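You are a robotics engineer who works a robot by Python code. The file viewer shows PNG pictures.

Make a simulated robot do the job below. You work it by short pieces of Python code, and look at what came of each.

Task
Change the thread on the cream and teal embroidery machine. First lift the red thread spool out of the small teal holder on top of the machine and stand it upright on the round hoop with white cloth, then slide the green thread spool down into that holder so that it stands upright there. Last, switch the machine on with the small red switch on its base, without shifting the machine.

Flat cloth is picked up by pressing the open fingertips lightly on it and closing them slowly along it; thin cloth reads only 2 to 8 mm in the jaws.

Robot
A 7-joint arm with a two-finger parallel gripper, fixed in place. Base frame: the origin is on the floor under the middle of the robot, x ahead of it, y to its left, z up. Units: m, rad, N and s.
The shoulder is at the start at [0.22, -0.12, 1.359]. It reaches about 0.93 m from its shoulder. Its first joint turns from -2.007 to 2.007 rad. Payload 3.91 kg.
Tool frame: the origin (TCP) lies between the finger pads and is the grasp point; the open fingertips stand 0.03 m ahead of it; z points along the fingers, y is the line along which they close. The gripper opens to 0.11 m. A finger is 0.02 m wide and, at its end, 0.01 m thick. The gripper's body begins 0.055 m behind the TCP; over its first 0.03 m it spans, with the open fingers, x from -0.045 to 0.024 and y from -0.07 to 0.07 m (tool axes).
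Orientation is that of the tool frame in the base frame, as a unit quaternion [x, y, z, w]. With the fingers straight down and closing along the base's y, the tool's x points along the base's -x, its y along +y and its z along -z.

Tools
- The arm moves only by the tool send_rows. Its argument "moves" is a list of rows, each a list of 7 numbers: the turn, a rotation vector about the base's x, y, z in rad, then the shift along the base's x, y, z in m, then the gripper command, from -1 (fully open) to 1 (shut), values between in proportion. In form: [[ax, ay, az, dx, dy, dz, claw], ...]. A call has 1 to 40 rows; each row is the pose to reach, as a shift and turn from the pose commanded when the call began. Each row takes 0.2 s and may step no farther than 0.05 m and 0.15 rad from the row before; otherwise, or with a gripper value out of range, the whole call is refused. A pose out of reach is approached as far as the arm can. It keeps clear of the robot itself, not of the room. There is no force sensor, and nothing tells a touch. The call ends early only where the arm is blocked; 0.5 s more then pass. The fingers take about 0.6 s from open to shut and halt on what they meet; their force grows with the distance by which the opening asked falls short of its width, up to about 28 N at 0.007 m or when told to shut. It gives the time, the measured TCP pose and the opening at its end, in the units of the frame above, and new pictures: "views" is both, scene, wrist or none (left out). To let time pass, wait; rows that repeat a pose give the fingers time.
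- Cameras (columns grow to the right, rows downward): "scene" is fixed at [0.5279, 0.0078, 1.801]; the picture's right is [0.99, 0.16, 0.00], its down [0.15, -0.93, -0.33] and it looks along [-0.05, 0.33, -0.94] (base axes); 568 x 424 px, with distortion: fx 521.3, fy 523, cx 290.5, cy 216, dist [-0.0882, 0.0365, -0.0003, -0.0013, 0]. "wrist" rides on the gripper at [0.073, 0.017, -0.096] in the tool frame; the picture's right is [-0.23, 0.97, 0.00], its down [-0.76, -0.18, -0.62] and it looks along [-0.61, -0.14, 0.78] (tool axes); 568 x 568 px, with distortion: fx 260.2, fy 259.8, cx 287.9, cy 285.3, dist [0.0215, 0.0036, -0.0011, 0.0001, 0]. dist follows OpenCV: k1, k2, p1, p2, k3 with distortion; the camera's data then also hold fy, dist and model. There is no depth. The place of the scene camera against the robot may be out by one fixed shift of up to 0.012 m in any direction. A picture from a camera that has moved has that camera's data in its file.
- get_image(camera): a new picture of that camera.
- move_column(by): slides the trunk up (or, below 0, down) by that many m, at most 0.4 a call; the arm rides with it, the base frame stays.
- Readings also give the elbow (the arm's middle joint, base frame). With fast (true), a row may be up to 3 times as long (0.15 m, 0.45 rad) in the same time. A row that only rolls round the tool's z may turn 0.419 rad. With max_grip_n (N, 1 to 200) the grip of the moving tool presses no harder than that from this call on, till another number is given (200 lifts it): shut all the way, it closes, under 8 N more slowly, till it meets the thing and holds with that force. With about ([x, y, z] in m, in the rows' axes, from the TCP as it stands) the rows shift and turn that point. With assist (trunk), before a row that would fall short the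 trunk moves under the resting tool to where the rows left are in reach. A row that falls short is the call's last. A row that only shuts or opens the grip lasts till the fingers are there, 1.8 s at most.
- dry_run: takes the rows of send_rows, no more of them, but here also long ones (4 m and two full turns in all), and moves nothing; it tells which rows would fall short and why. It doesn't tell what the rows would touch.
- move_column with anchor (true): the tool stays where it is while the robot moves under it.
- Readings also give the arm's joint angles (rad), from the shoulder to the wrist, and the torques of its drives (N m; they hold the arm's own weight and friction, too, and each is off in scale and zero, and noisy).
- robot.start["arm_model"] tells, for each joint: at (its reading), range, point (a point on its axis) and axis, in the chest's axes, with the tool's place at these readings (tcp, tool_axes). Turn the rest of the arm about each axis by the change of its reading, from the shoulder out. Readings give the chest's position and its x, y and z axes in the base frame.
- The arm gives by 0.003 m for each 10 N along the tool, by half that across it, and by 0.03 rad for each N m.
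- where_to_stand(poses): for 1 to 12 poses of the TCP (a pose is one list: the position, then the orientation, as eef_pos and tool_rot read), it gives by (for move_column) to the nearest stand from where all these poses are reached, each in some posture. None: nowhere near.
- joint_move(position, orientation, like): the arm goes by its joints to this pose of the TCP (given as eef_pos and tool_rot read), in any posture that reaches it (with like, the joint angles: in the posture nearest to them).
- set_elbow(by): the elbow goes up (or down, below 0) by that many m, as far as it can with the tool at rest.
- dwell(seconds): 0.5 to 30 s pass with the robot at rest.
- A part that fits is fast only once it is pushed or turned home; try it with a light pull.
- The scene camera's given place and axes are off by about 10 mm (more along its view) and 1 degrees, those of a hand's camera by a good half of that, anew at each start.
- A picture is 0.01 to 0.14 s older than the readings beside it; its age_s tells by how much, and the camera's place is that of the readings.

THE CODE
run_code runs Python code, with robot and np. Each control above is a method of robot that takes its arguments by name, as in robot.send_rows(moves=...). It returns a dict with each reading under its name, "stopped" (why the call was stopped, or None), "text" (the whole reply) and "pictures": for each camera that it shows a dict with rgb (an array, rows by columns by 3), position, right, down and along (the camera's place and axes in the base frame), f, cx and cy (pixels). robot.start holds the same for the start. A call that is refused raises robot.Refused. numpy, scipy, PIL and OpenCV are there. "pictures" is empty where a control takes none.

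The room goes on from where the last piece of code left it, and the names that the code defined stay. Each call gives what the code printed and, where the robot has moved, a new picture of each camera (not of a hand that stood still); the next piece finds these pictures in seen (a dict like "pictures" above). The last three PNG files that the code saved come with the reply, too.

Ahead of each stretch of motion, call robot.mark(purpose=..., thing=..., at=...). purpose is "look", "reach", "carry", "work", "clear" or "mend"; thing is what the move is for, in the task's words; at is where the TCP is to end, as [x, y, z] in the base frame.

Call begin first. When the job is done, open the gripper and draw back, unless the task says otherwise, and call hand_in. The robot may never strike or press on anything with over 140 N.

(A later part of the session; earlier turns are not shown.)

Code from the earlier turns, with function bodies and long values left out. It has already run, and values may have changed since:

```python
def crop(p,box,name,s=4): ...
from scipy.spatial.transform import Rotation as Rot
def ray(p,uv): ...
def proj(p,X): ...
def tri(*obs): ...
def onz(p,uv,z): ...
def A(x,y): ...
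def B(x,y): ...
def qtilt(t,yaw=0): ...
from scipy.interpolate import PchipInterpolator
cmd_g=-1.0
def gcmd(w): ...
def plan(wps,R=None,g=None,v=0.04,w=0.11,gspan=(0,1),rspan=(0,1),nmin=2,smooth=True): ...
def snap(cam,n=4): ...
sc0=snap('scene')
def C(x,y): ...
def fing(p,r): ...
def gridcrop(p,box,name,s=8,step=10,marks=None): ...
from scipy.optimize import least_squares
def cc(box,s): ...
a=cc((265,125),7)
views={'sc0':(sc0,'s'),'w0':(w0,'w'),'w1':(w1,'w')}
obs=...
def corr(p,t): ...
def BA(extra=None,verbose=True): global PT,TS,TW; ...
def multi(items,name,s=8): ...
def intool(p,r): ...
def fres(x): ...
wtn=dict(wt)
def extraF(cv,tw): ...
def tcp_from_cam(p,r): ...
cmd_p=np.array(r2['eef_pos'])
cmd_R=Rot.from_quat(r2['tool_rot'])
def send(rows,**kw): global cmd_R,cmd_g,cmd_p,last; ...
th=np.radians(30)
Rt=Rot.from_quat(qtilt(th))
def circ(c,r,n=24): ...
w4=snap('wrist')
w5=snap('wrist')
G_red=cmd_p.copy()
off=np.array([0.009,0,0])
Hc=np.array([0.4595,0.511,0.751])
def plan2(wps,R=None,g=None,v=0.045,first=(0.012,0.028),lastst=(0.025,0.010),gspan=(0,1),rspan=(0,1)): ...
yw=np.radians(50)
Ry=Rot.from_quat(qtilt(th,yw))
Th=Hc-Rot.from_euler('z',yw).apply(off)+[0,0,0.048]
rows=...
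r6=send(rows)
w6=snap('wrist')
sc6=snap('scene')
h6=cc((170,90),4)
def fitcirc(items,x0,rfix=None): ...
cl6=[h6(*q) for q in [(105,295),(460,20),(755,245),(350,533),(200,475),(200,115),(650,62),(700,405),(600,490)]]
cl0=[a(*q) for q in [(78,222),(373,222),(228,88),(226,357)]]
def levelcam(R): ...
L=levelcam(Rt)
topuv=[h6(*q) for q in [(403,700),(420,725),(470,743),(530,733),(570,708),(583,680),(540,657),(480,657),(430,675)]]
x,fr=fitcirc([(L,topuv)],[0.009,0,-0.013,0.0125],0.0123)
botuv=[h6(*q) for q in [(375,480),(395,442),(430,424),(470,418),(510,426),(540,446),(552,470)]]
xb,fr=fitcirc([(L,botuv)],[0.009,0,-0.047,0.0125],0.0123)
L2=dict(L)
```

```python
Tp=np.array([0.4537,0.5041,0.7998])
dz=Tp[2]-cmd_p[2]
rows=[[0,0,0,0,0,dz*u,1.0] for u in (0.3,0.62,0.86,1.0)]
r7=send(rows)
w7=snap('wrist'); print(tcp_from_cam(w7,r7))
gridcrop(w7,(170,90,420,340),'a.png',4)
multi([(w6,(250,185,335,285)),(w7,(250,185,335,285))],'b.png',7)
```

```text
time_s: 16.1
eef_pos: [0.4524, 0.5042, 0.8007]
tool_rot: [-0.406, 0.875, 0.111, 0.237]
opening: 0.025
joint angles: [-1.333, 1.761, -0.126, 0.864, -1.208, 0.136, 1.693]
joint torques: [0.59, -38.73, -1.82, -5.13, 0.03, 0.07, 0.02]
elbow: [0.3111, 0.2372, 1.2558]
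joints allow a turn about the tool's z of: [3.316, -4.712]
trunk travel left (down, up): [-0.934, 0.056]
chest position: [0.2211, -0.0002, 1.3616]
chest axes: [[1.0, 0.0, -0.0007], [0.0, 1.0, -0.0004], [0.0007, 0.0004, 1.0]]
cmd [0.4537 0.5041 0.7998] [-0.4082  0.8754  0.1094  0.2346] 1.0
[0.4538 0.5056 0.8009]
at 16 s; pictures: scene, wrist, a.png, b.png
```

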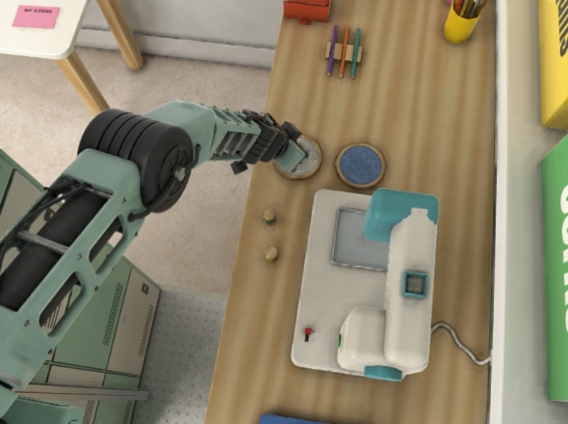

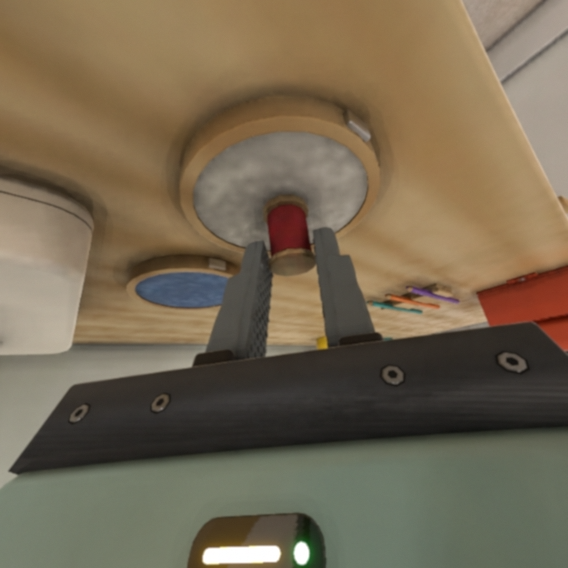

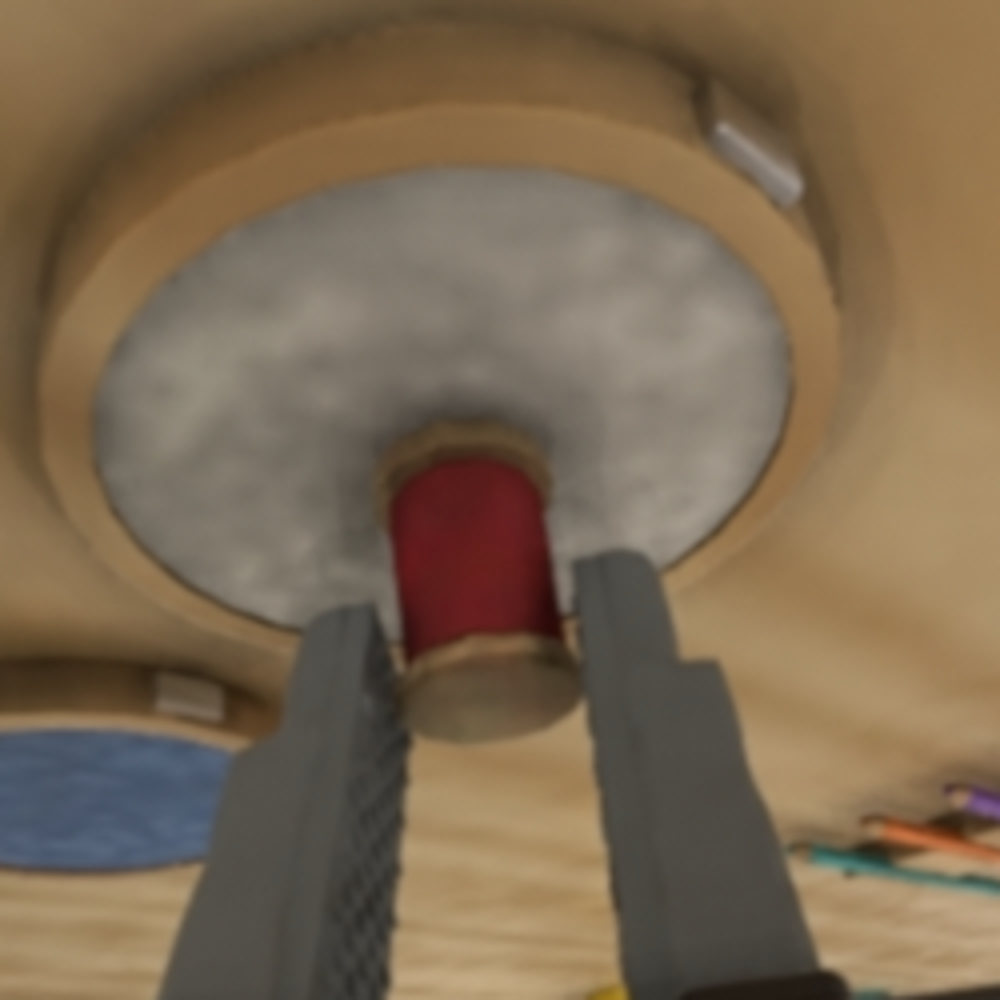

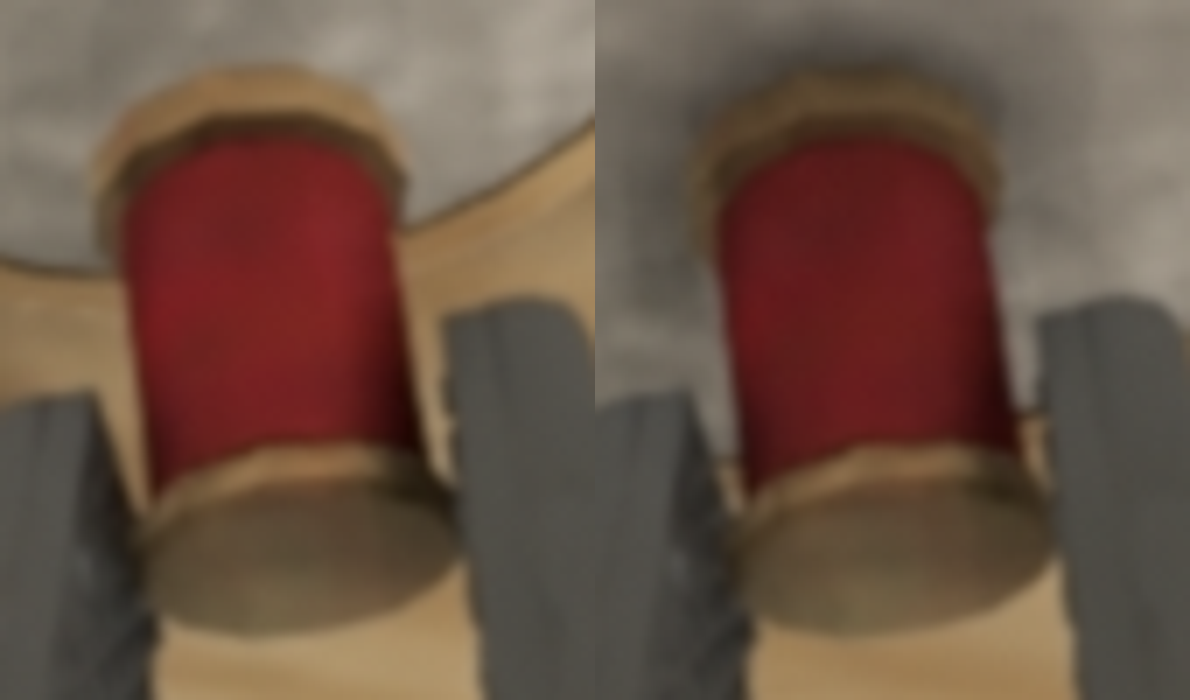

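```python
cl7=[h6(*q) for q in [(94,430),(470,165),(792,370),(300,628),(170,568),(200,255),(690,218),(745,505),(670,570)]]
L7=levelcam(Rot.from_quat(r7['tool_rot']))
for rf in (0.045,0.0456,0.046): print(rf,fitcirc([(L7,cl7)],[0.0,0.0,-0.05,0.045],rf))
print(fitcirc([(corr(w6,TW),cl6),(corr(w7,TW),cl7),(corr(sc0,TS),cl0)],[0.46,0.51,0.75,0.045]))
```

```text
0.045 (array([ 0.0044,  0.0044, -0.0472,  0.045 ]), array([ 1. ,  0. , -0.4, -1.2, -0.4,  0. , -0.6,  0.7,  0.7, -0. ]))
0.0456 (array([ 0.0056,  0.0054, -0.0484,  0.0456]), array([ 1. ,  0. , -0.4, -1.2, -0.4,  0. , -0.6,  0.7,  0.7, -0. ]))
0.046 (array([ 0.0063,  0.0061, -0.0492,  0.046 ]), array([ 1. ,  0. , -0.4, -1.2, -0.4,  0. , -0.6,  0.7,  0.7, -0. ]))
(array([0.4606, 0.5119, 0.7512, 0.0462]), array([ 0.9, -1.1, -0.6,  0.2,  1. , -0.9,  1.2, -0.4,  0.6,  0.8,  0.2,
       -0.2, -1.7, -0.8,  0. , -0.3,  0.7,  0.5,  0.9, -0.7, -0.6,  1.1]))
at 16 s; pictures: none, as the robot has not moved
```

```python
zy=Ry.apply([0,0,1]); offy=Rot.from_euler('z',yw).apply(off)
Gg=np.array([0.4245,0.3612,0.772+0.0125])-offy; preg=Gg-0.05*zy
robot.mark(purpose='clear',thing='red thread spool',at=(cmd_p-0.045*zy).tolist())
r8=send([[0,0,0,0,0,0,gcmd(0.055)]])
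w8=snap('wrist',2)
p0=cmd_p.copy()
rows=plan2([p0-0.035*zy,[0.43,0.46,0.85],[0.408,0.37,0.845],preg],first=(0.010,0.022),lastst=(0.024,0.010),v=0.04)
print(np.array(rows)+np.r_[0,0,0,cmd_p,0]); print(robot.dry_run(moves=rows)['text'])
gridcrop(w8,(170,90,420,340),'a.png',4)
```

```text
time_s: 16.9
eef_pos: [0.4519, 0.5045, 0.801]
tool_rot: [-0.406, 0.876, 0.111, 0.236]
opening: 0.0548
joint angles: [-1.333, 1.759, -0.124, 0.864, -1.208, 0.138, 1.691]
joint torques: [0.43, -38.79, -1.84, -4.74, 0.0, 0.19, 0.08]
elbow: [0.3111, 0.2372, 1.2558]
joints allow a turn about the tool's z of: [3.316, -4.712]
trunk travel left (down, up): [-0.934, 0.056]
chest position: [0.2211, -0.0002, 1.3616]
chest axes: [[1.0, 0.0, -0.0007], [0.0, 1.0, -0.0004], [0.0007, 0.0004, 1.0]]
cmd [0.4537 0.5041 0.7998] [-0.4082  0.8754  0.1094  0.2346] 0.0
[[0.     0.     0.     0.4507 0.5018 0.8091 0.    ]
 [0.     0.     0.     0.4436 0.4926 0.8276 0.    ]
 [0.     0.     0.     0.4324 0.467  0.8487 0.    ]
 [0.     0.     0.     0.4222 0.4334 0.8495 0.    ]
 [0.     0.     0.     0.4139 0.3991 0.8477 0.    ]
 [0.     0.     0.     0.407  0.3646 0.8439 0.    ]
 [0.     0.     0.     0.4037 0.3435 0.8332 0.    ]
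 [0.     0.     0.     0.4026 0.3352 0.8278 0.    ]]
every row is in reach
at 17 s; pictures: scene, wrist, a.png
```

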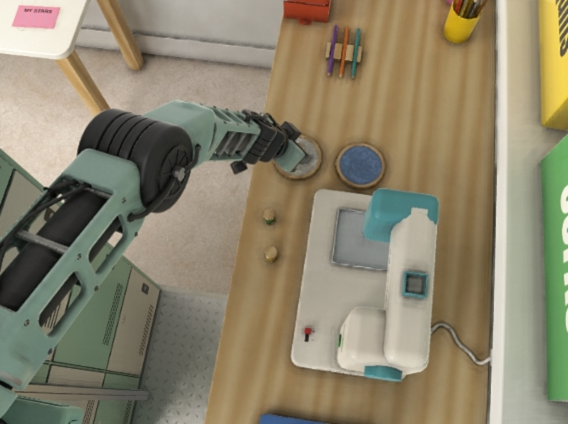

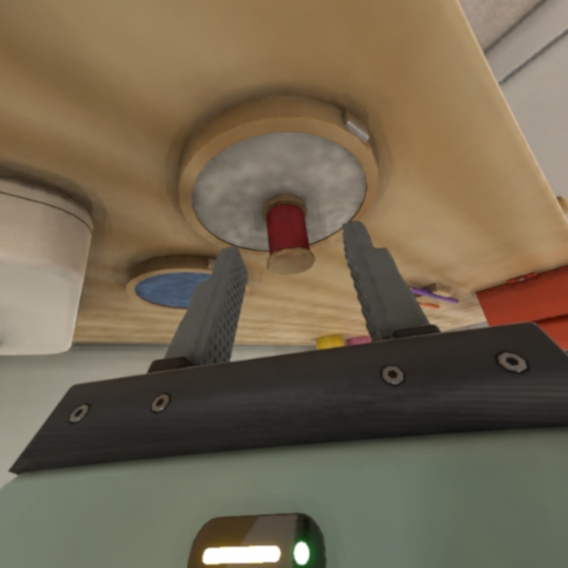

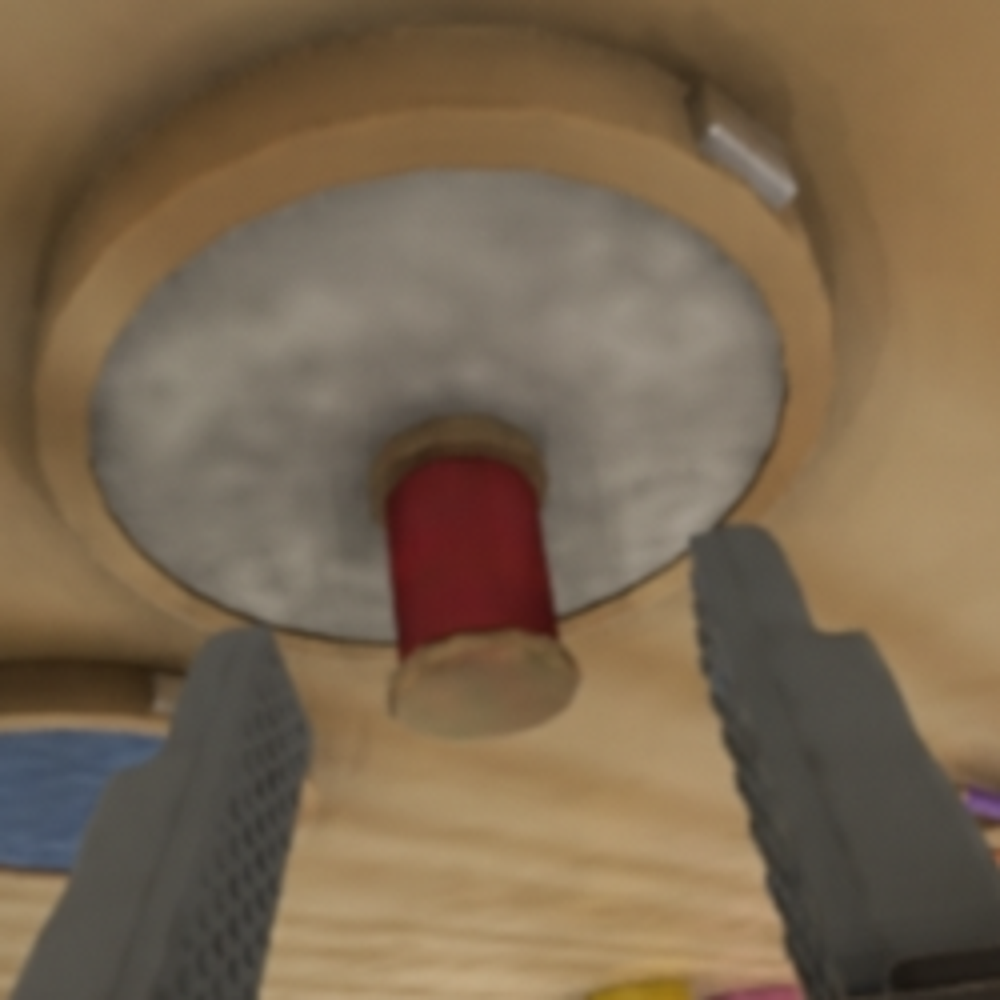

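```python
robot.mark(purpose='reach',thing='green thread spool',at=Gg.tolist())
r9=send(rows)
w9=snap('wrist'); sc9=snap('scene'); print(tcp_from_cam(w9,r9))
gridcrop(w9,(240,160,345,270),'a.png',10,marks=np.vstack([proj(corr(w9,TW),circ([0.4245,0.3612,0.772],0.0123)),proj(corr(w9,TW),circ([0.4245,0.3612,0.737],0.0123))]))
```

```text
time_s: 20.6
eef_pos: [0.4008, 0.3353, 0.8289]
tool_rot: [-0.406, 0.876, 0.112, 0.236]
opening: 0.0548
joint angles: [-1.552, 1.545, -0.29, 1.721, 0.106, -0.534, 0.634]
joint torques: [0.83, -31.96, -4.44, -0.39, 0.06, -0.16, 0.04]
elbow: [0.2394, 0.2622, 1.3347]
joints allow a turn about the tool's z of: [4.014, -0.349]
trunk travel left (down, up): [-0.934, 0.056]
chest position: [0.2205, 0.0015, 1.3592]
chest axes: [[1.0, 0.0, -0.0005], [0.0, 1.0, -0.0003], [0.0005, 0.0003, 1.0]]
cmd [0.4026 0.3352 0.8278] [-0.4082  0.8754  0.1094  0.2346] 0.0
[0.4014 0.3363 0.8289]
at 21 s; pictures: scene, wrist, a.png
```

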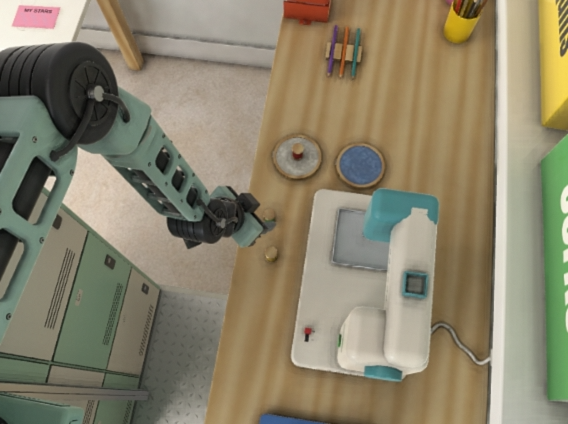

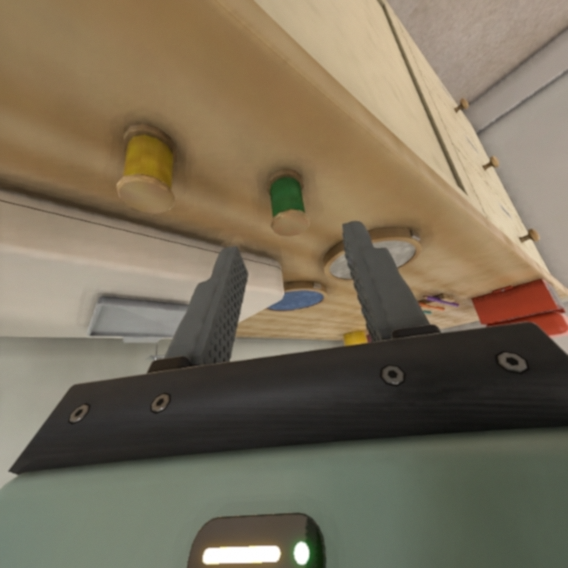

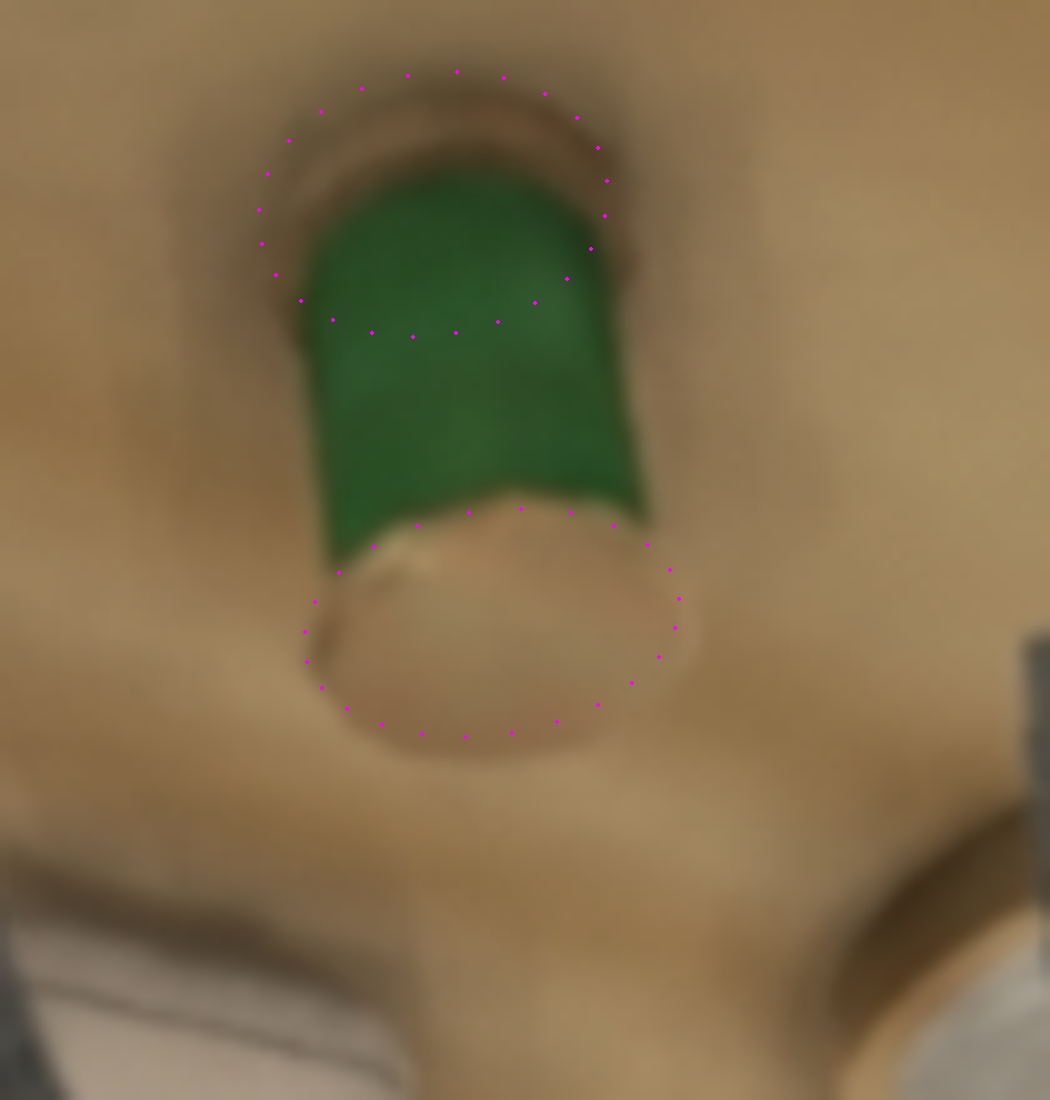

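```python
h9=cc((240,160),10)
views['w9']=(w9,'w'); obs['green']['w9']=h9(503,645); obs['yellow']['w9']=(146,196.5)
BA(extraF)
gt=PT['green']
gridcrop(w9,(240,160,345,270),'a.png',10,marks=np.vstack([proj(corr(w9,TW),circ(gt,0.0123)),proj(corr(w9,TW),circ(gt-[0,0,0.035],0.0123))]))
```

```text
TS [-0.0074  0.0074  0.0137  0.0041  0.0057  0.0043] TW [-0.0016 -0.0014  0.0037 -0.0046 -0.0032  0.0016] sdTW [0.0004 0.0004 0.0006 0.0024 0.0018 0.0022]
green [0.4239 0.3614 0.7734] [0.0014 0.0013 0.0013] {'sc0': [-0.3, -0.3], 'w0': [0.2, 0.3], 'w9': [-0.1, -0.1]}
yellow [0.4417 0.2815 0.7733] [0.0017 0.0006 0.0015] {'sc0': [-0.2, 0.0], 'w0': [0.0, 0.6], 'w9': [0.0, -0.0]}
white [0.4601 0.5116 0.7516] [0.0021 0.0021 0.0042] {'sc0': [0.2, -0.4], 'w0': [-0.5, -0.1]}
blue [0.5999 0.5114 0.7531] [0.0015 0.0019 0.0032] {'sc0': [-0.3, -0.2], 'w0': [-0.3, -0.1], 'w1': [0.1, 0.2]}
c1 [0.5667 0.3875 0.7923] [0.0014 0.0014 0.0029] {'sc0': [1.9, 0.3], 'w0': [-0.3, -0.0], 'w1': [0.2, -0.3]}
c2 [0.5659 0.275  0.7892] [0.0013 0.0012 0.003 ] {'sc0': [0.2, 0.3], 'w0': [-0.3, 0.1], 'w1': [0.3, -0.2]}
c3 [0.6785 0.2759 0.7893] [0.0014 0.0011 0.0038] {'w0': [0.7, 0.1], 'w1': [-0.2, 0.0], 'w2': [-0.1, -0.1]}
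sw [0.5369 0.1361 0.7901] [0.0012 0.0011 0.0028] {'sc0': [0.2, -0.0], 'w0': [-0.1, -0.1], 'w1': [-0.0, -0.1]}
slot [0.5373 0.1168 0.7816] [0.0012 0.0011 0.0029] {'sc0': [0.0, 0.1], 'w0': [0.2, 0.1], 'w1': [-0.0, -0.1]}
btn [0.5942 0.1211 0.839 ] [0.0012 0.001  0.0028] {'sc0': [0.2, 0.1], 'w0': [-0.1, 0.1], 'w1': [0.1, -0.2]}
red [0.6837 0.2003 1.0361] [0.001  0.0004 0.0009] {'sc0': [-0.1, -0.5], 'w1': [0.1, 0.1], 'w2': [-0.6, 0.3], 'w3': [0.1, -0.2]}
tabA [0.6704 0.3255 1.0059] [0.0024 0.0021 0.0057] {'sc0': [-0.0, 0.1], 'w1': [0.0, 0.0]}
tabB [0.6964 0.3263 1.005 ] [0.0025 0.0019 0.0051] {'sc0': [-0.2, 0.7], 'w1': [0.4, 0.1]}
hFBL [0.6678 0.1826 1.0019] [0.0011 0.0005 0.0013] {'w3': [0.1, -0.0], 'w2': [-0.5, 0.1], 'w1': [0.5, -0.1]}
hFBR [0.6679 0.2178 1.0019] [0.0011 0.0004 0.0013] {'w3': [0.2, -0.0], 'w2': [-0.2, -0.1], 'w1': [-0.1, 0.2]}
hBTR [0.7012 0.2176 1.0155] [0.0012 0.0004 0.0011] {'w3': [0.1, -0.0], 'w2': [-0.0, -0.0], 'w1': [0.4, 0.4], 'sc0': [-0.7, 0.6]}
hBTL [0.7036 0.1823 1.0137] [0.0017 0.0006 0.0013] {'w3': [-0.3, -0.1], 'sc0': [0.3, -0.6]}
at 21 s; pictures: a.png
```

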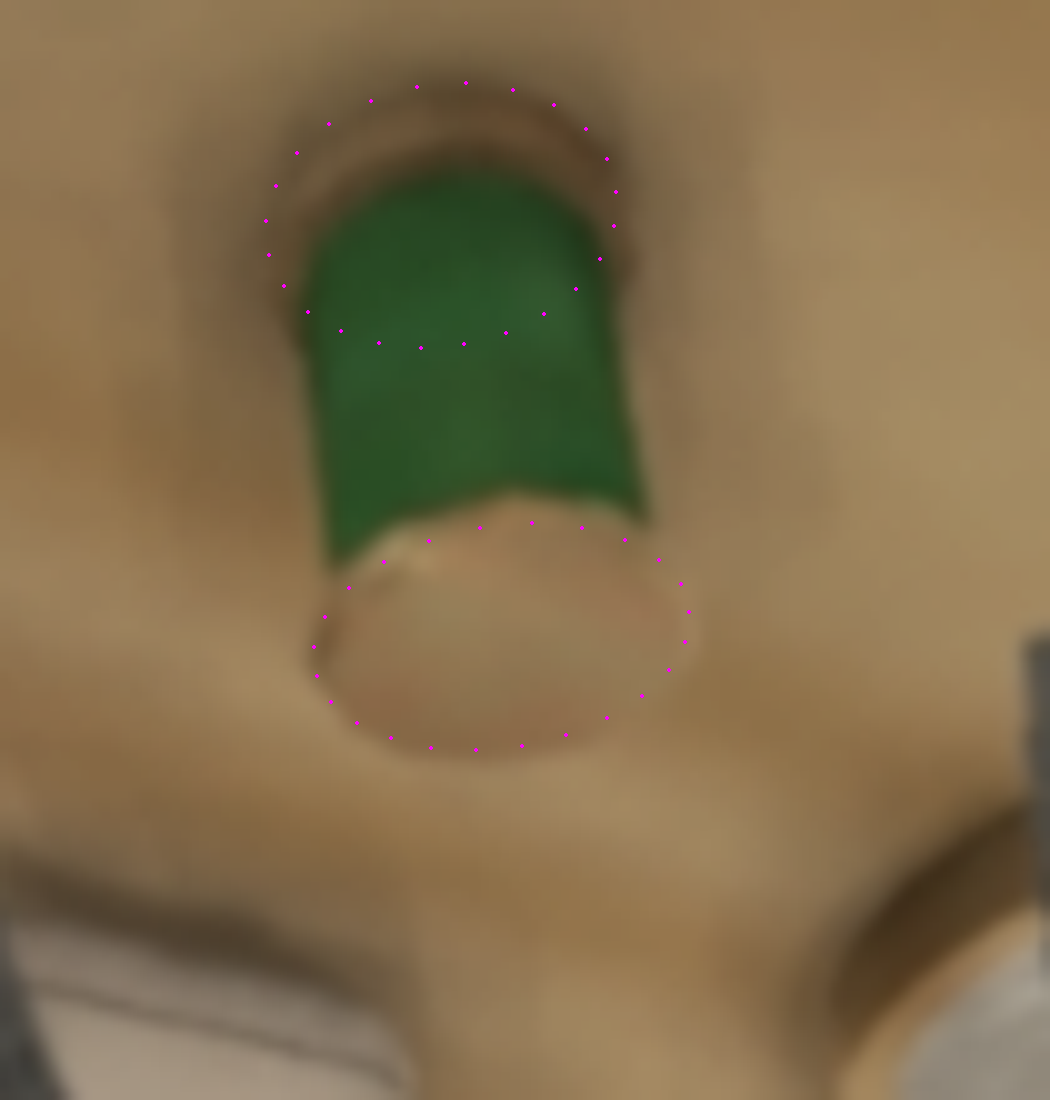

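```python
Gg=np.array([0.4188,0.3544,0.7863])
rows=plan([Gg],g=gcmd(0.046),v=0.014)
print(robot.dry_run(moves=rows)['text'])
r10=send(rows)
w10=snap('wrist'); print(tcp_from_cam(w10,r10))
multi([(w4,(230,180,350,300)),(w10,(230,180,350,300))],'a.png',6)
```

```text
every row is in reach
time_s: 22.0
eef_pos: [0.4183, 0.3553, 0.7873]
tool_rot: [-0.407, 0.876, 0.111, 0.236]
opening: 0.0459
joint angles: [-1.52, 1.669, -0.304, 1.513, 0.096, -0.452, 0.648]
joint torques: [0.8, -33.74, -4.28, -0.34, 0.2, -0.22, -0.02]
elbow: [0.2483, 0.2559, 1.2907]
joints allow a turn about the tool's z of: [3.491, -0.524]
trunk travel left (down, up): [-0.934, 0.056]
chest position: [0.2215, 0.0015, 1.3629]
chest axes: [[1.0, 0.0, -0.0006], [0.0, 1.0, -0.0003], [0.0006, 0.0003, 1.0]]
cmd [0.4188 0.3544 0.7863] [-0.4082  0.8754  0.1094  0.2346] 0.1636363636363637
[0.42   0.3548 0.7879]
at 22 s; pictures: scene, wrist, a.png
```

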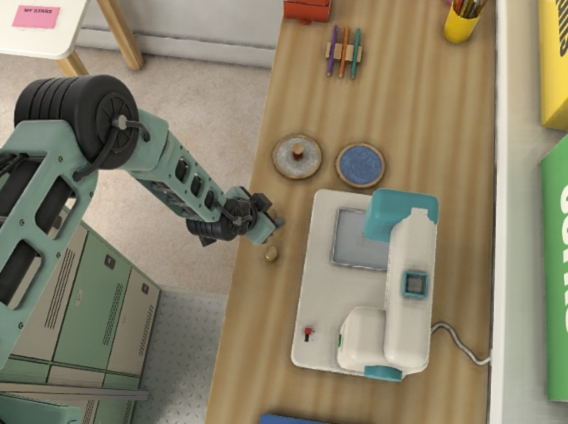

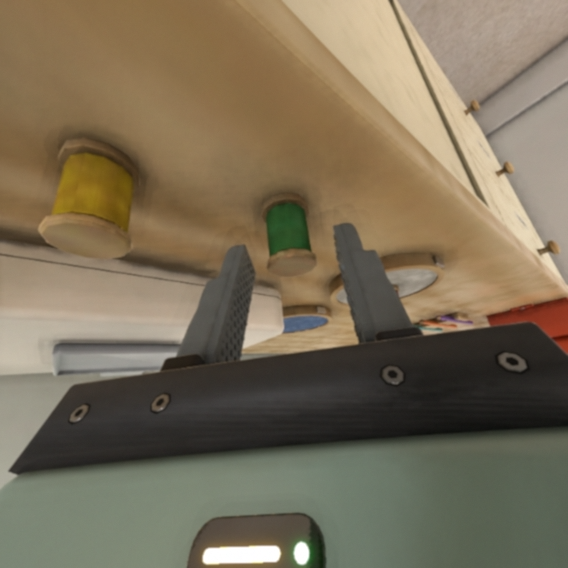

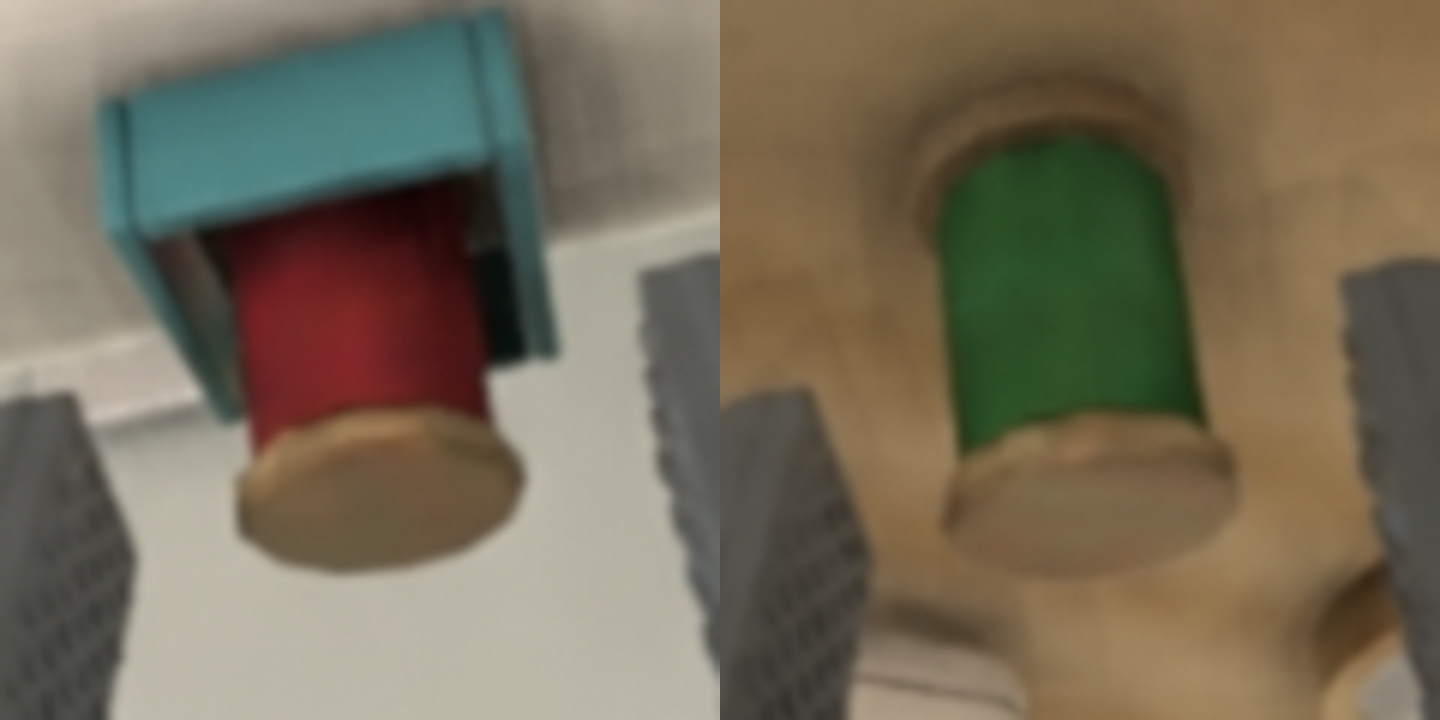

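```python
r11=send([[0,0,0,0,0,0,1.0]])
w11=snap('wrist')
p0=cmd_p.copy(); hov=G_red+[0,0,0.024]
rows=plan2([p0+[0,0,0.04],[0.45,0.30,0.96],[0.55,0.23,1.08],[0.645,0.203,1.093],hov],R=Rt,first=(0.008,0.02,0.034),lastst=(0.028,0.016,0.007),rspan=(0.08,0.75))
print(np.array(rows)+np.r_[0,0,0,cmd_p,0]); print(robot.dry_run(moves=rows)['text'])
multi([(w6,(250,185,335,285)),(w11,(250,185,335,285))],'b.png',7)
```

```text
time_s: 23.6
eef_pos: [0.4183, 0.355, 0.7877]
tool_rot: [-0.407, 0.876, 0.11, 0.234]
opening: 0.0242
joint angles: [-1.517, 1.667, -0.302, 1.515, 0.093, -0.45, 0.646]
joint torques: [-0.09, -33.12, -4.45, -0.63, 0.2, -0.26, 0.01]
elbow: [0.2513, 0.2533, 1.2894]
joints allow a turn about the tool's z of: [3.316, -0.524]
trunk travel left (down, up): [-0.938, 0.052]
chest position: [0.2215, 0.0014, 1.3629]
chest axes: [[1.0, 0.0, -0.0006], [0.0, 1.0, -0.0003], [0.0006, 0.0003, 1.0]]
cmd [0.4188 0.3544 0.7863] [-0.4082  0.8754  0.1094  0.2346] 1.0
[[ 0.      0.      0.      0.4188  0.3544  0.7943  1.    ]
 [ 0.      0.      0.      0.4188  0.3544  0.8143  1.    ]
 [-0.      0.     -0.0568  0.4199  0.3521  0.8481  1.    ]
 [-0.      0.     -0.1689  0.4267  0.3382  0.8883  1.    ]
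 [-0.      0.     -0.281   0.4374  0.3188  0.9253  1.    ]
 [-0.      0.     -0.3932  0.4506  0.2993  0.9615  1.    ]
 [-0.      0.     -0.5053  0.4676  0.2819  0.9971  1.    ]
 [-0.      0.     -0.6174  0.4891  0.2647  1.0304  1.    ]
 [-0.      0.     -0.7295  0.5156  0.2475  1.0597  1.    ]
 [-0.      0.     -0.8416  0.5493  0.2303  1.0798  1.    ]
 [-0.      0.     -0.8727  0.5891  0.2158  1.0881  1.    ]
 [-0.      0.     -0.8727  0.6306  0.2052  1.0926  1.    ]
 [-0.      0.     -0.8727  0.6573  0.2017  1.0882  1.    ]
 [-0.      0.     -0.8727  0.6691  0.2008  1.0775  1.    ]
 [-0.      0.     -0.8727  0.674   0.2007  1.0725  1.    ]]
every row is in reach
at 24 s; pictures: scene, wrist, b.png
```

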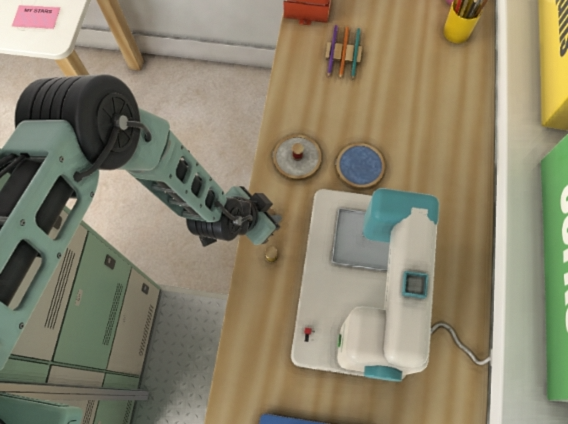

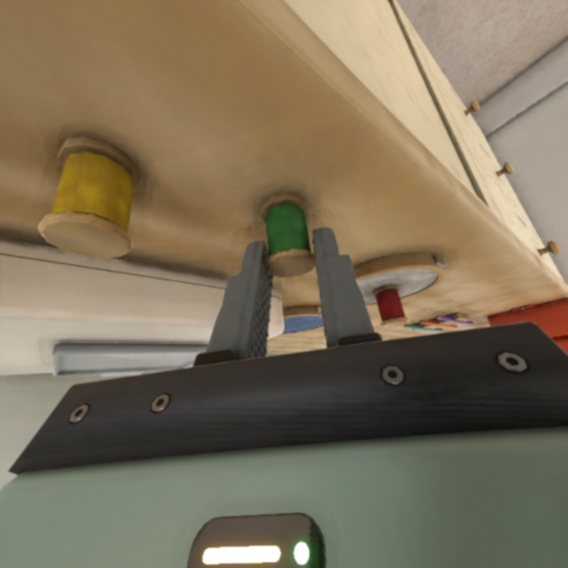

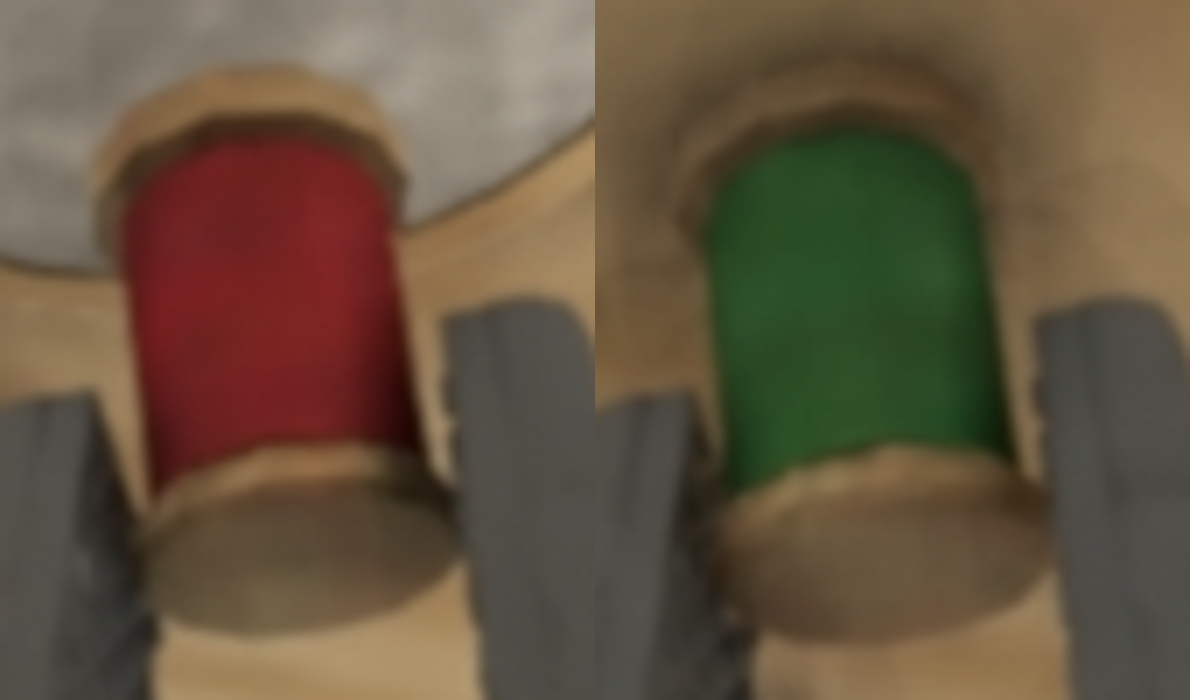

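```python
robot.mark(purpose='carry',thing='green thread spool',at=G_red.tolist())
r12=send(rows)
w12=snap('wrist',6); sc12=snap('scene'); print(tcp_from_cam(w12,r12))
gridcrop(w12,(230,130,350,290),'a.png',7)
multi([(w6,(250,185,335,285)),(w12,(250,185,335,285))],'b.png',7)
```

```text
time_s: 27.8
eef_pos: [0.6719, 0.2002, 1.0736]
tool_rot: [0.003, 0.966, 0.0, 0.259]
opening: 0.0242
joint angles: [-1.087, 0.998, -0.447, 1.885, 0.665, -0.049, 0.232]
joint torques: [0.92, -32.67, -5.33, -3.54, 0.06, -0.23, 0.06]
elbow: [0.3942, 0.1724, 1.5397]
joints allow a turn about the tool's z of: [3.84, -5.934]
trunk travel left (down, up): [-0.938, 0.052]
chest position: [0.2212, 0.0005, 1.3637]
chest axes: [[1.0, -0.0001, -0.0009], [0.0001, 1.0, -0.0001], [0.0009, 0.0001, 1.0]]
cmd [0.674  0.2007 1.0725] [ 0.      0.9659 -0.      0.2588] 1.0
[0.6728 0.1991 1.0732]
at 28 s; pictures: scene, wrist, a.png, b.png
```

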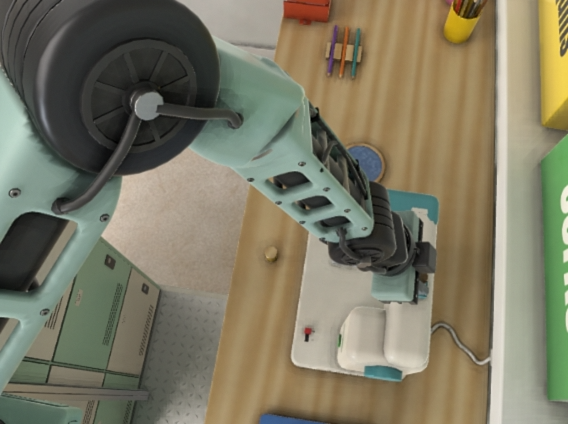

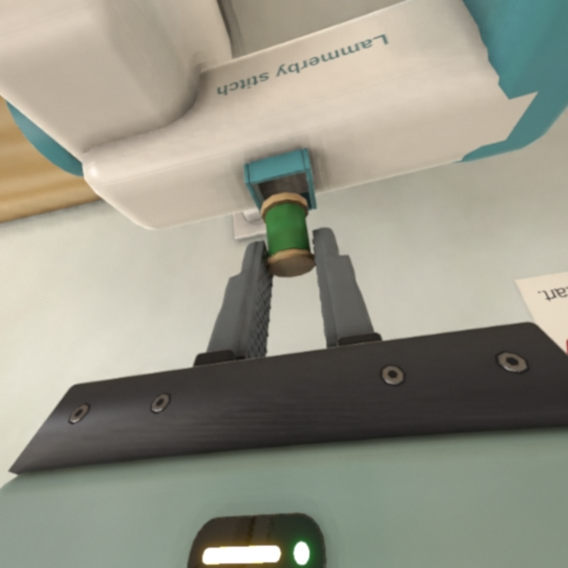

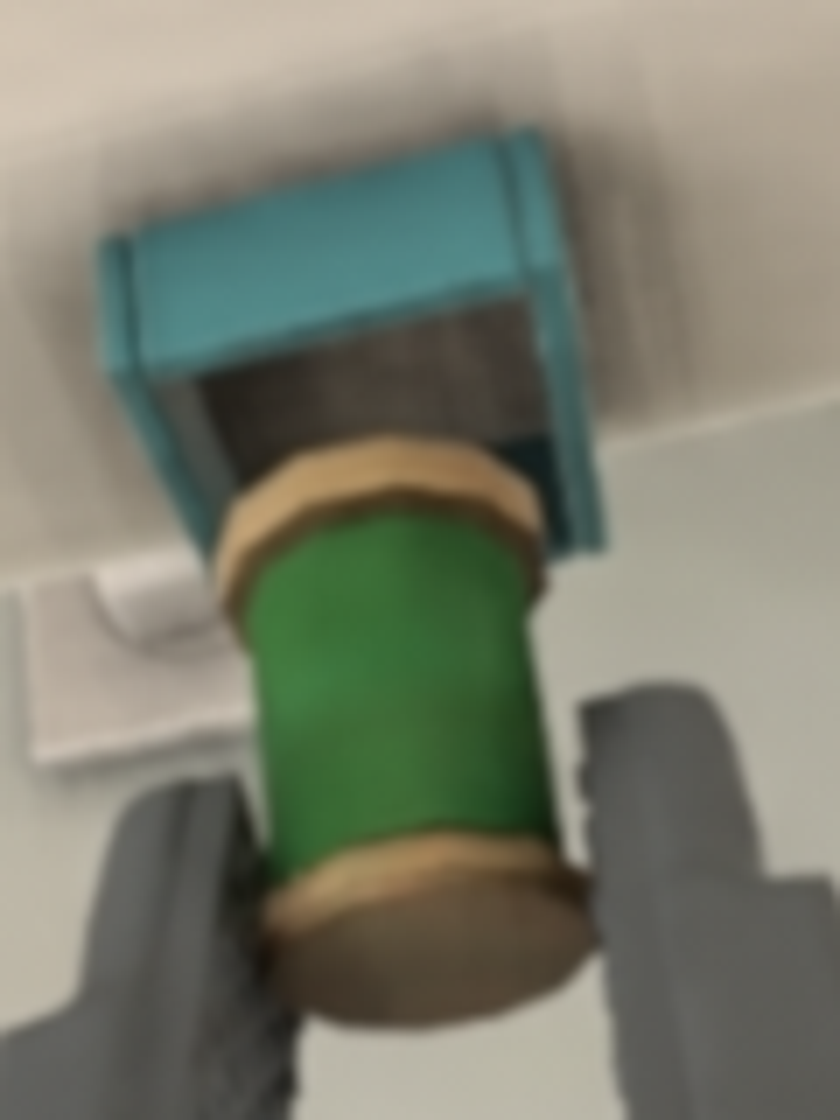

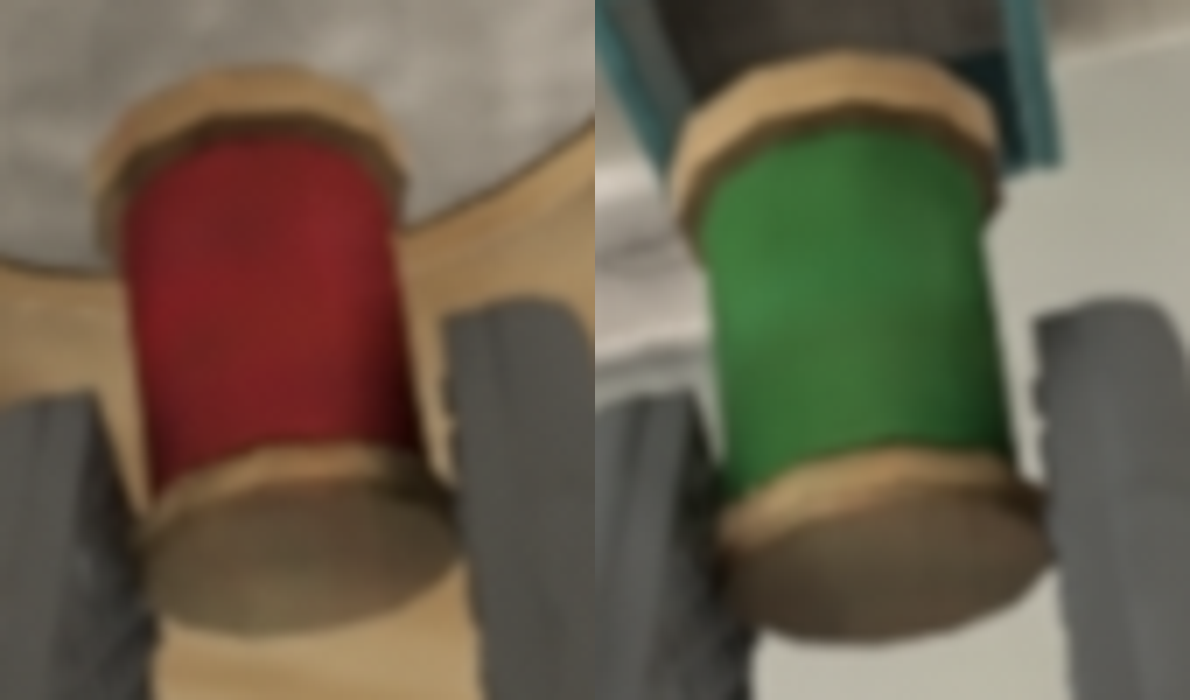

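```python
from scipy.ndimage import map_coordinates, gaussian_filter
def edge_at(img,uv,n,rng=2.0):
    t=np.linspace(-rng,rng,41); P=uv[None]+t[:,None]*n[None]
    def val(P): return np.stack([map_coordinates(img[...,c],[P[:,1],P[:,0]],order=3,prefilter=True) for c in range(3)],1)
    g=np.linalg.norm(val(P+0.4*n)-val(P-0.4*n),axis=1); i=g.argmax()
    return (P[i],g[i]) if 0<i<40 else (None,0)
def poly(c,R,ph,ang):  # point on a 12-gon at angle ang
    k=((ang-ph)%(np.pi/6))-np.pi/12; rr=R*np.cos(np.pi/12)/np.cos(k)
    return np.array(c)+np.c_[rr*np.cos(ang),rr*np.sin(ang),0*ang]
def curves(L,x,H,rt,R=0.0125):
    c=np.array(x[:3]); out=[]
    out.append(proj(L,poly(c-[0,0,H],R,x[3],np.radians(np.linspace(100,240,60)))))   # foot, near edge
    out.append(proj(L,poly(c,R,x[3],np.radians(np.linspace(-55,40,60)))))            # top, far edge
    v=c[:2]-L['position'][:2]; dd=np.linalg.norm(v); a0=np.arctan2(v[1],v[0])
    for s in(-1,1):
        an=a0+s*(np.pi/2+np.arcsin(rt/dd)); out.append(proj(L,c+np.c_[[rt*np.cos(an)]*60,[rt*np.sin(an)]*60,-np.linspace(0.008,0.024,60)]))
    return out
def getedges(img,cs):
    E=[]
    for k,cv in enumerate(cs):
        for i in range(3,57,3):
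            t=cv[i+2]-cv[i-2]; n=np.array([-t[1],t[0]])/np.linalg.norm(t); p,g=edge_at(img,cv[i],n)
            if p is not None and g>6:E.append((k,p))
    return E
def dcurve(cv,p):
    d=np.linalg.norm(cv-p,axis=1); i=int(np.clip(d.argmin(),1,58)); t=cv[i+1]-cv[i-1]; t/=np.linalg.norm(t); return (p-cv[i])@np.array([-t[1],t[0]])
L=levelcam(Rt)
def fitspool(p,x0,H=0.035,rt=0.0105,free=False):
    img=p['rgb'][150:320,220:360].astype(float); o=np.array([220,150]); best=None
    for ph in np.radians([0,10,20]):
        x=np.r_[x0,ph,H,rt]
        for it in range(3):
            E=getedges(img,[c-o for c in curves(L,x,x[4],x[5])])
            def res(x):
                cs=curves(L,x,x[4],x[5]); return np.r_[[dcurve(cs[k],q+o) for k,q in E],(x[4]-H)/(0.003 if free else 1e-5),(x[5]-rt)/(0.003 if free else 1e-5)]
            s=least_squares(res,x,loss='soft_l1',f_scale=0.3,x_scale=[.001,.001,.001,.1,.001,.001]); x=s.x
        if best is None or s.cost/len(E)<best[0]: best=(s.cost/len(E),x,len(E),np.std(s.fun))
    return best
for nm,p,x0 in(('red',w6,[0.009,0,-0.0135]),('green',w12,[0.006,0,-0.0115])):
    print(nm,'free',fitspool(p,x0,free=True)); print(nm,'fix',fitspool(p,x0))
```

```text
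red free (np.float64(0.007521183647145675), array([ 0.0102, -0.0001, -0.0145,  0.5333,  0.0354,  0.0105]), 72, np.float64(0.1269790040735961))
red fix (np.float64(0.00926069183852904), array([ 0.0095, -0.    , -0.0142,  0.5296,  0.035 ,  0.0105]), 72, np.float64(0.13904257087321703))
green free (np.float64(0.021715412872321562), array([ 0.0035,  0.0001, -0.0109,  0.2858,  0.0342,  0.0103]), 68, np.float64(0.2894243106899542))
green fix (np.float64(0.03058117624077694), array([ 0.0053, -0.0002, -0.0117,  0.2929,  0.035 ,  0.0105]), 68, np.float64(0.3714584209079949))
at 28 s; pictures: none, as the robot has not moved
```

```python
def curvesT(L,x,H=0.035,rt=0.0105,R=0.0125):
    c=np.array(x[:3]); Q=Rot.from_euler('y',x[4]); out=[]
    tr=lambda P: c+Q.apply(P)
    out.append(proj(L,tr(poly([0,0,-H],R,x[3],np.radians(np.linspace(105,235,60))))))
    out.append(proj(L,tr(poly([0,0,0],R,x[3],np.radians(np.linspace(-40,35,60))))))
    v=c[:2]-L['position'][:2]; dd=np.linalg.norm(v); a0=np.arctan2(v[1],v[0])
    for s in(-1,1):
        an=a0+s*(np.pi/2+np.arcsin(rt/dd)); out.append(proj(L,tr(np.c_[[rt*np.cos(an)]*60,[rt*np.sin(an)]*60,-np.linspace(0.010,0.023,60)])))
    return out
def fitT(p,x0,tp=0.1):
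    img=p['rgb'][150:320,220:360].astype(float); o=np.array([220,150]); x=np.array(x0,float)
    for it in range(4):
        E=getedges(img,[c-o for c in curvesT(L,x)])
        def res(x):
            cs=curvesT(L,x); return np.r_[[dcurve(cs[k],q+o) for k,q in E],x[4]/tp*0.2]
        s=least_squares(res,x,loss='cauchy',f_scale=0.25,x_scale=[.001,.001,.001,.1,.05]); x=s.x
    print(x,'foot',x[:3]+Rot.from_euler('y',x[4]).apply([0,0,-0.035]),np.round(s.fun,1)); return x,np.array([q+o for k,q in E])
xr,Er=fitT(w6,[0.0095,0,-0.0142,0.53,0]); xg,Eg=fitT(w12,[0.0053,0,-0.0117,0.29,0]); xg0,_=fitT(w12,[0.0053,0,-0.0117,0.29,0],0.001)
gridcrop(w12,(250,185,335,285),'a.png',10,marks=np.vstack([c[::4] for c in curvesT(L,xg0)]))
multi([(w5,(235,170,335,255)),(w12,(235,138,335,223))],'b.png',8)
```

```text
[ 0.0098  0.     -0.0141  0.5624  0.0135] foot [ 0.0093  0.     -0.0491] [-0.  -0.1 -0.2  0.3  0.1 -0.  -0.   0.2  0.3  0.1  0.1  0.2 -0.2  0.2
  0.3 -0.1 -0.  -0.2  0.1  0.2  0.1 -0.   0.1  0.1  0.2  0.2  0.2 -0.1
 -0.2 -0.2 -0.1 -0.  -0.   0.1 -0.  -0.   0.2  0.1  0.2  0.2  0.3  0.2
  0.2  0.2  0.1  0.1 -0.  -0.   0.1  0.1 -0.  -0.1 -0.2 -0.1 -0.  -0.1
 -0.2 -0.3 -0.2 -0.2 -0.1 -0.1 -0.  -0.2 -0.1  0.1  0.1  0.1 -0.  -0.
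 -0.  -0.   0. ]
[ 0.0056 -0.0002 -0.0117  0.2779  0.0097] foot [ 0.0052 -0.0002 -0.0467] [ 0.8  0.8  0.8  0.6  0.3  0.3  0.  -0.1 -0.1 -0.2 -0.1  0.1  0.1  0.
  0.   0.1  0.  -0.1 -0.1 -0.  -0.  -0.  -0.   0.  -0.   0.1  0.1  0.2
  0.1  0.1  0.2  0.1 -0.1 -0.1 -0.  -0.  -1.9  0.2  0.1  0.1  0.1  0.1
 -0.  -0.  -0.  -0.   0.1  0.2  0.3 -0.2 -0.1 -0.2 -0.1 -0.1 -0.1  0.
  0.   0.1  0.  -0.1 -0.1  0.   0.  -0.1 -0.1 -0.1  0.   0. ]
[ 0.0054 -0.0002 -0.0117  0.2796  0.    ] foot [ 0.0054 -0.0002 -0.0467] [ 0.9  0.9  0.8  0.6  0.3  0.3  0.  -0.1 -0.1 -0.2 -0.1  0.1  0.1 -0.
  0.1  0.1  0.  -0.1 -0.1  0.   0.   0.   0.   0.  -0.   0.1  0.1  0.1
  0.1  0.1  0.1  0.  -0.1 -0.1 -0.   0.  -1.9  0.2  0.   0.1  0.1  0.1
  0.   0.   0.   0.   0.1  0.2  0.2 -0.2 -0.1 -0.1 -0.1 -0.1 -0.1  0.
  0.   0.1  0.  -0.1 -0.1  0.   0.  -0.1 -0.1 -0.1  0.   0. ]
at 28 s; pictures: a.png, b.png
```

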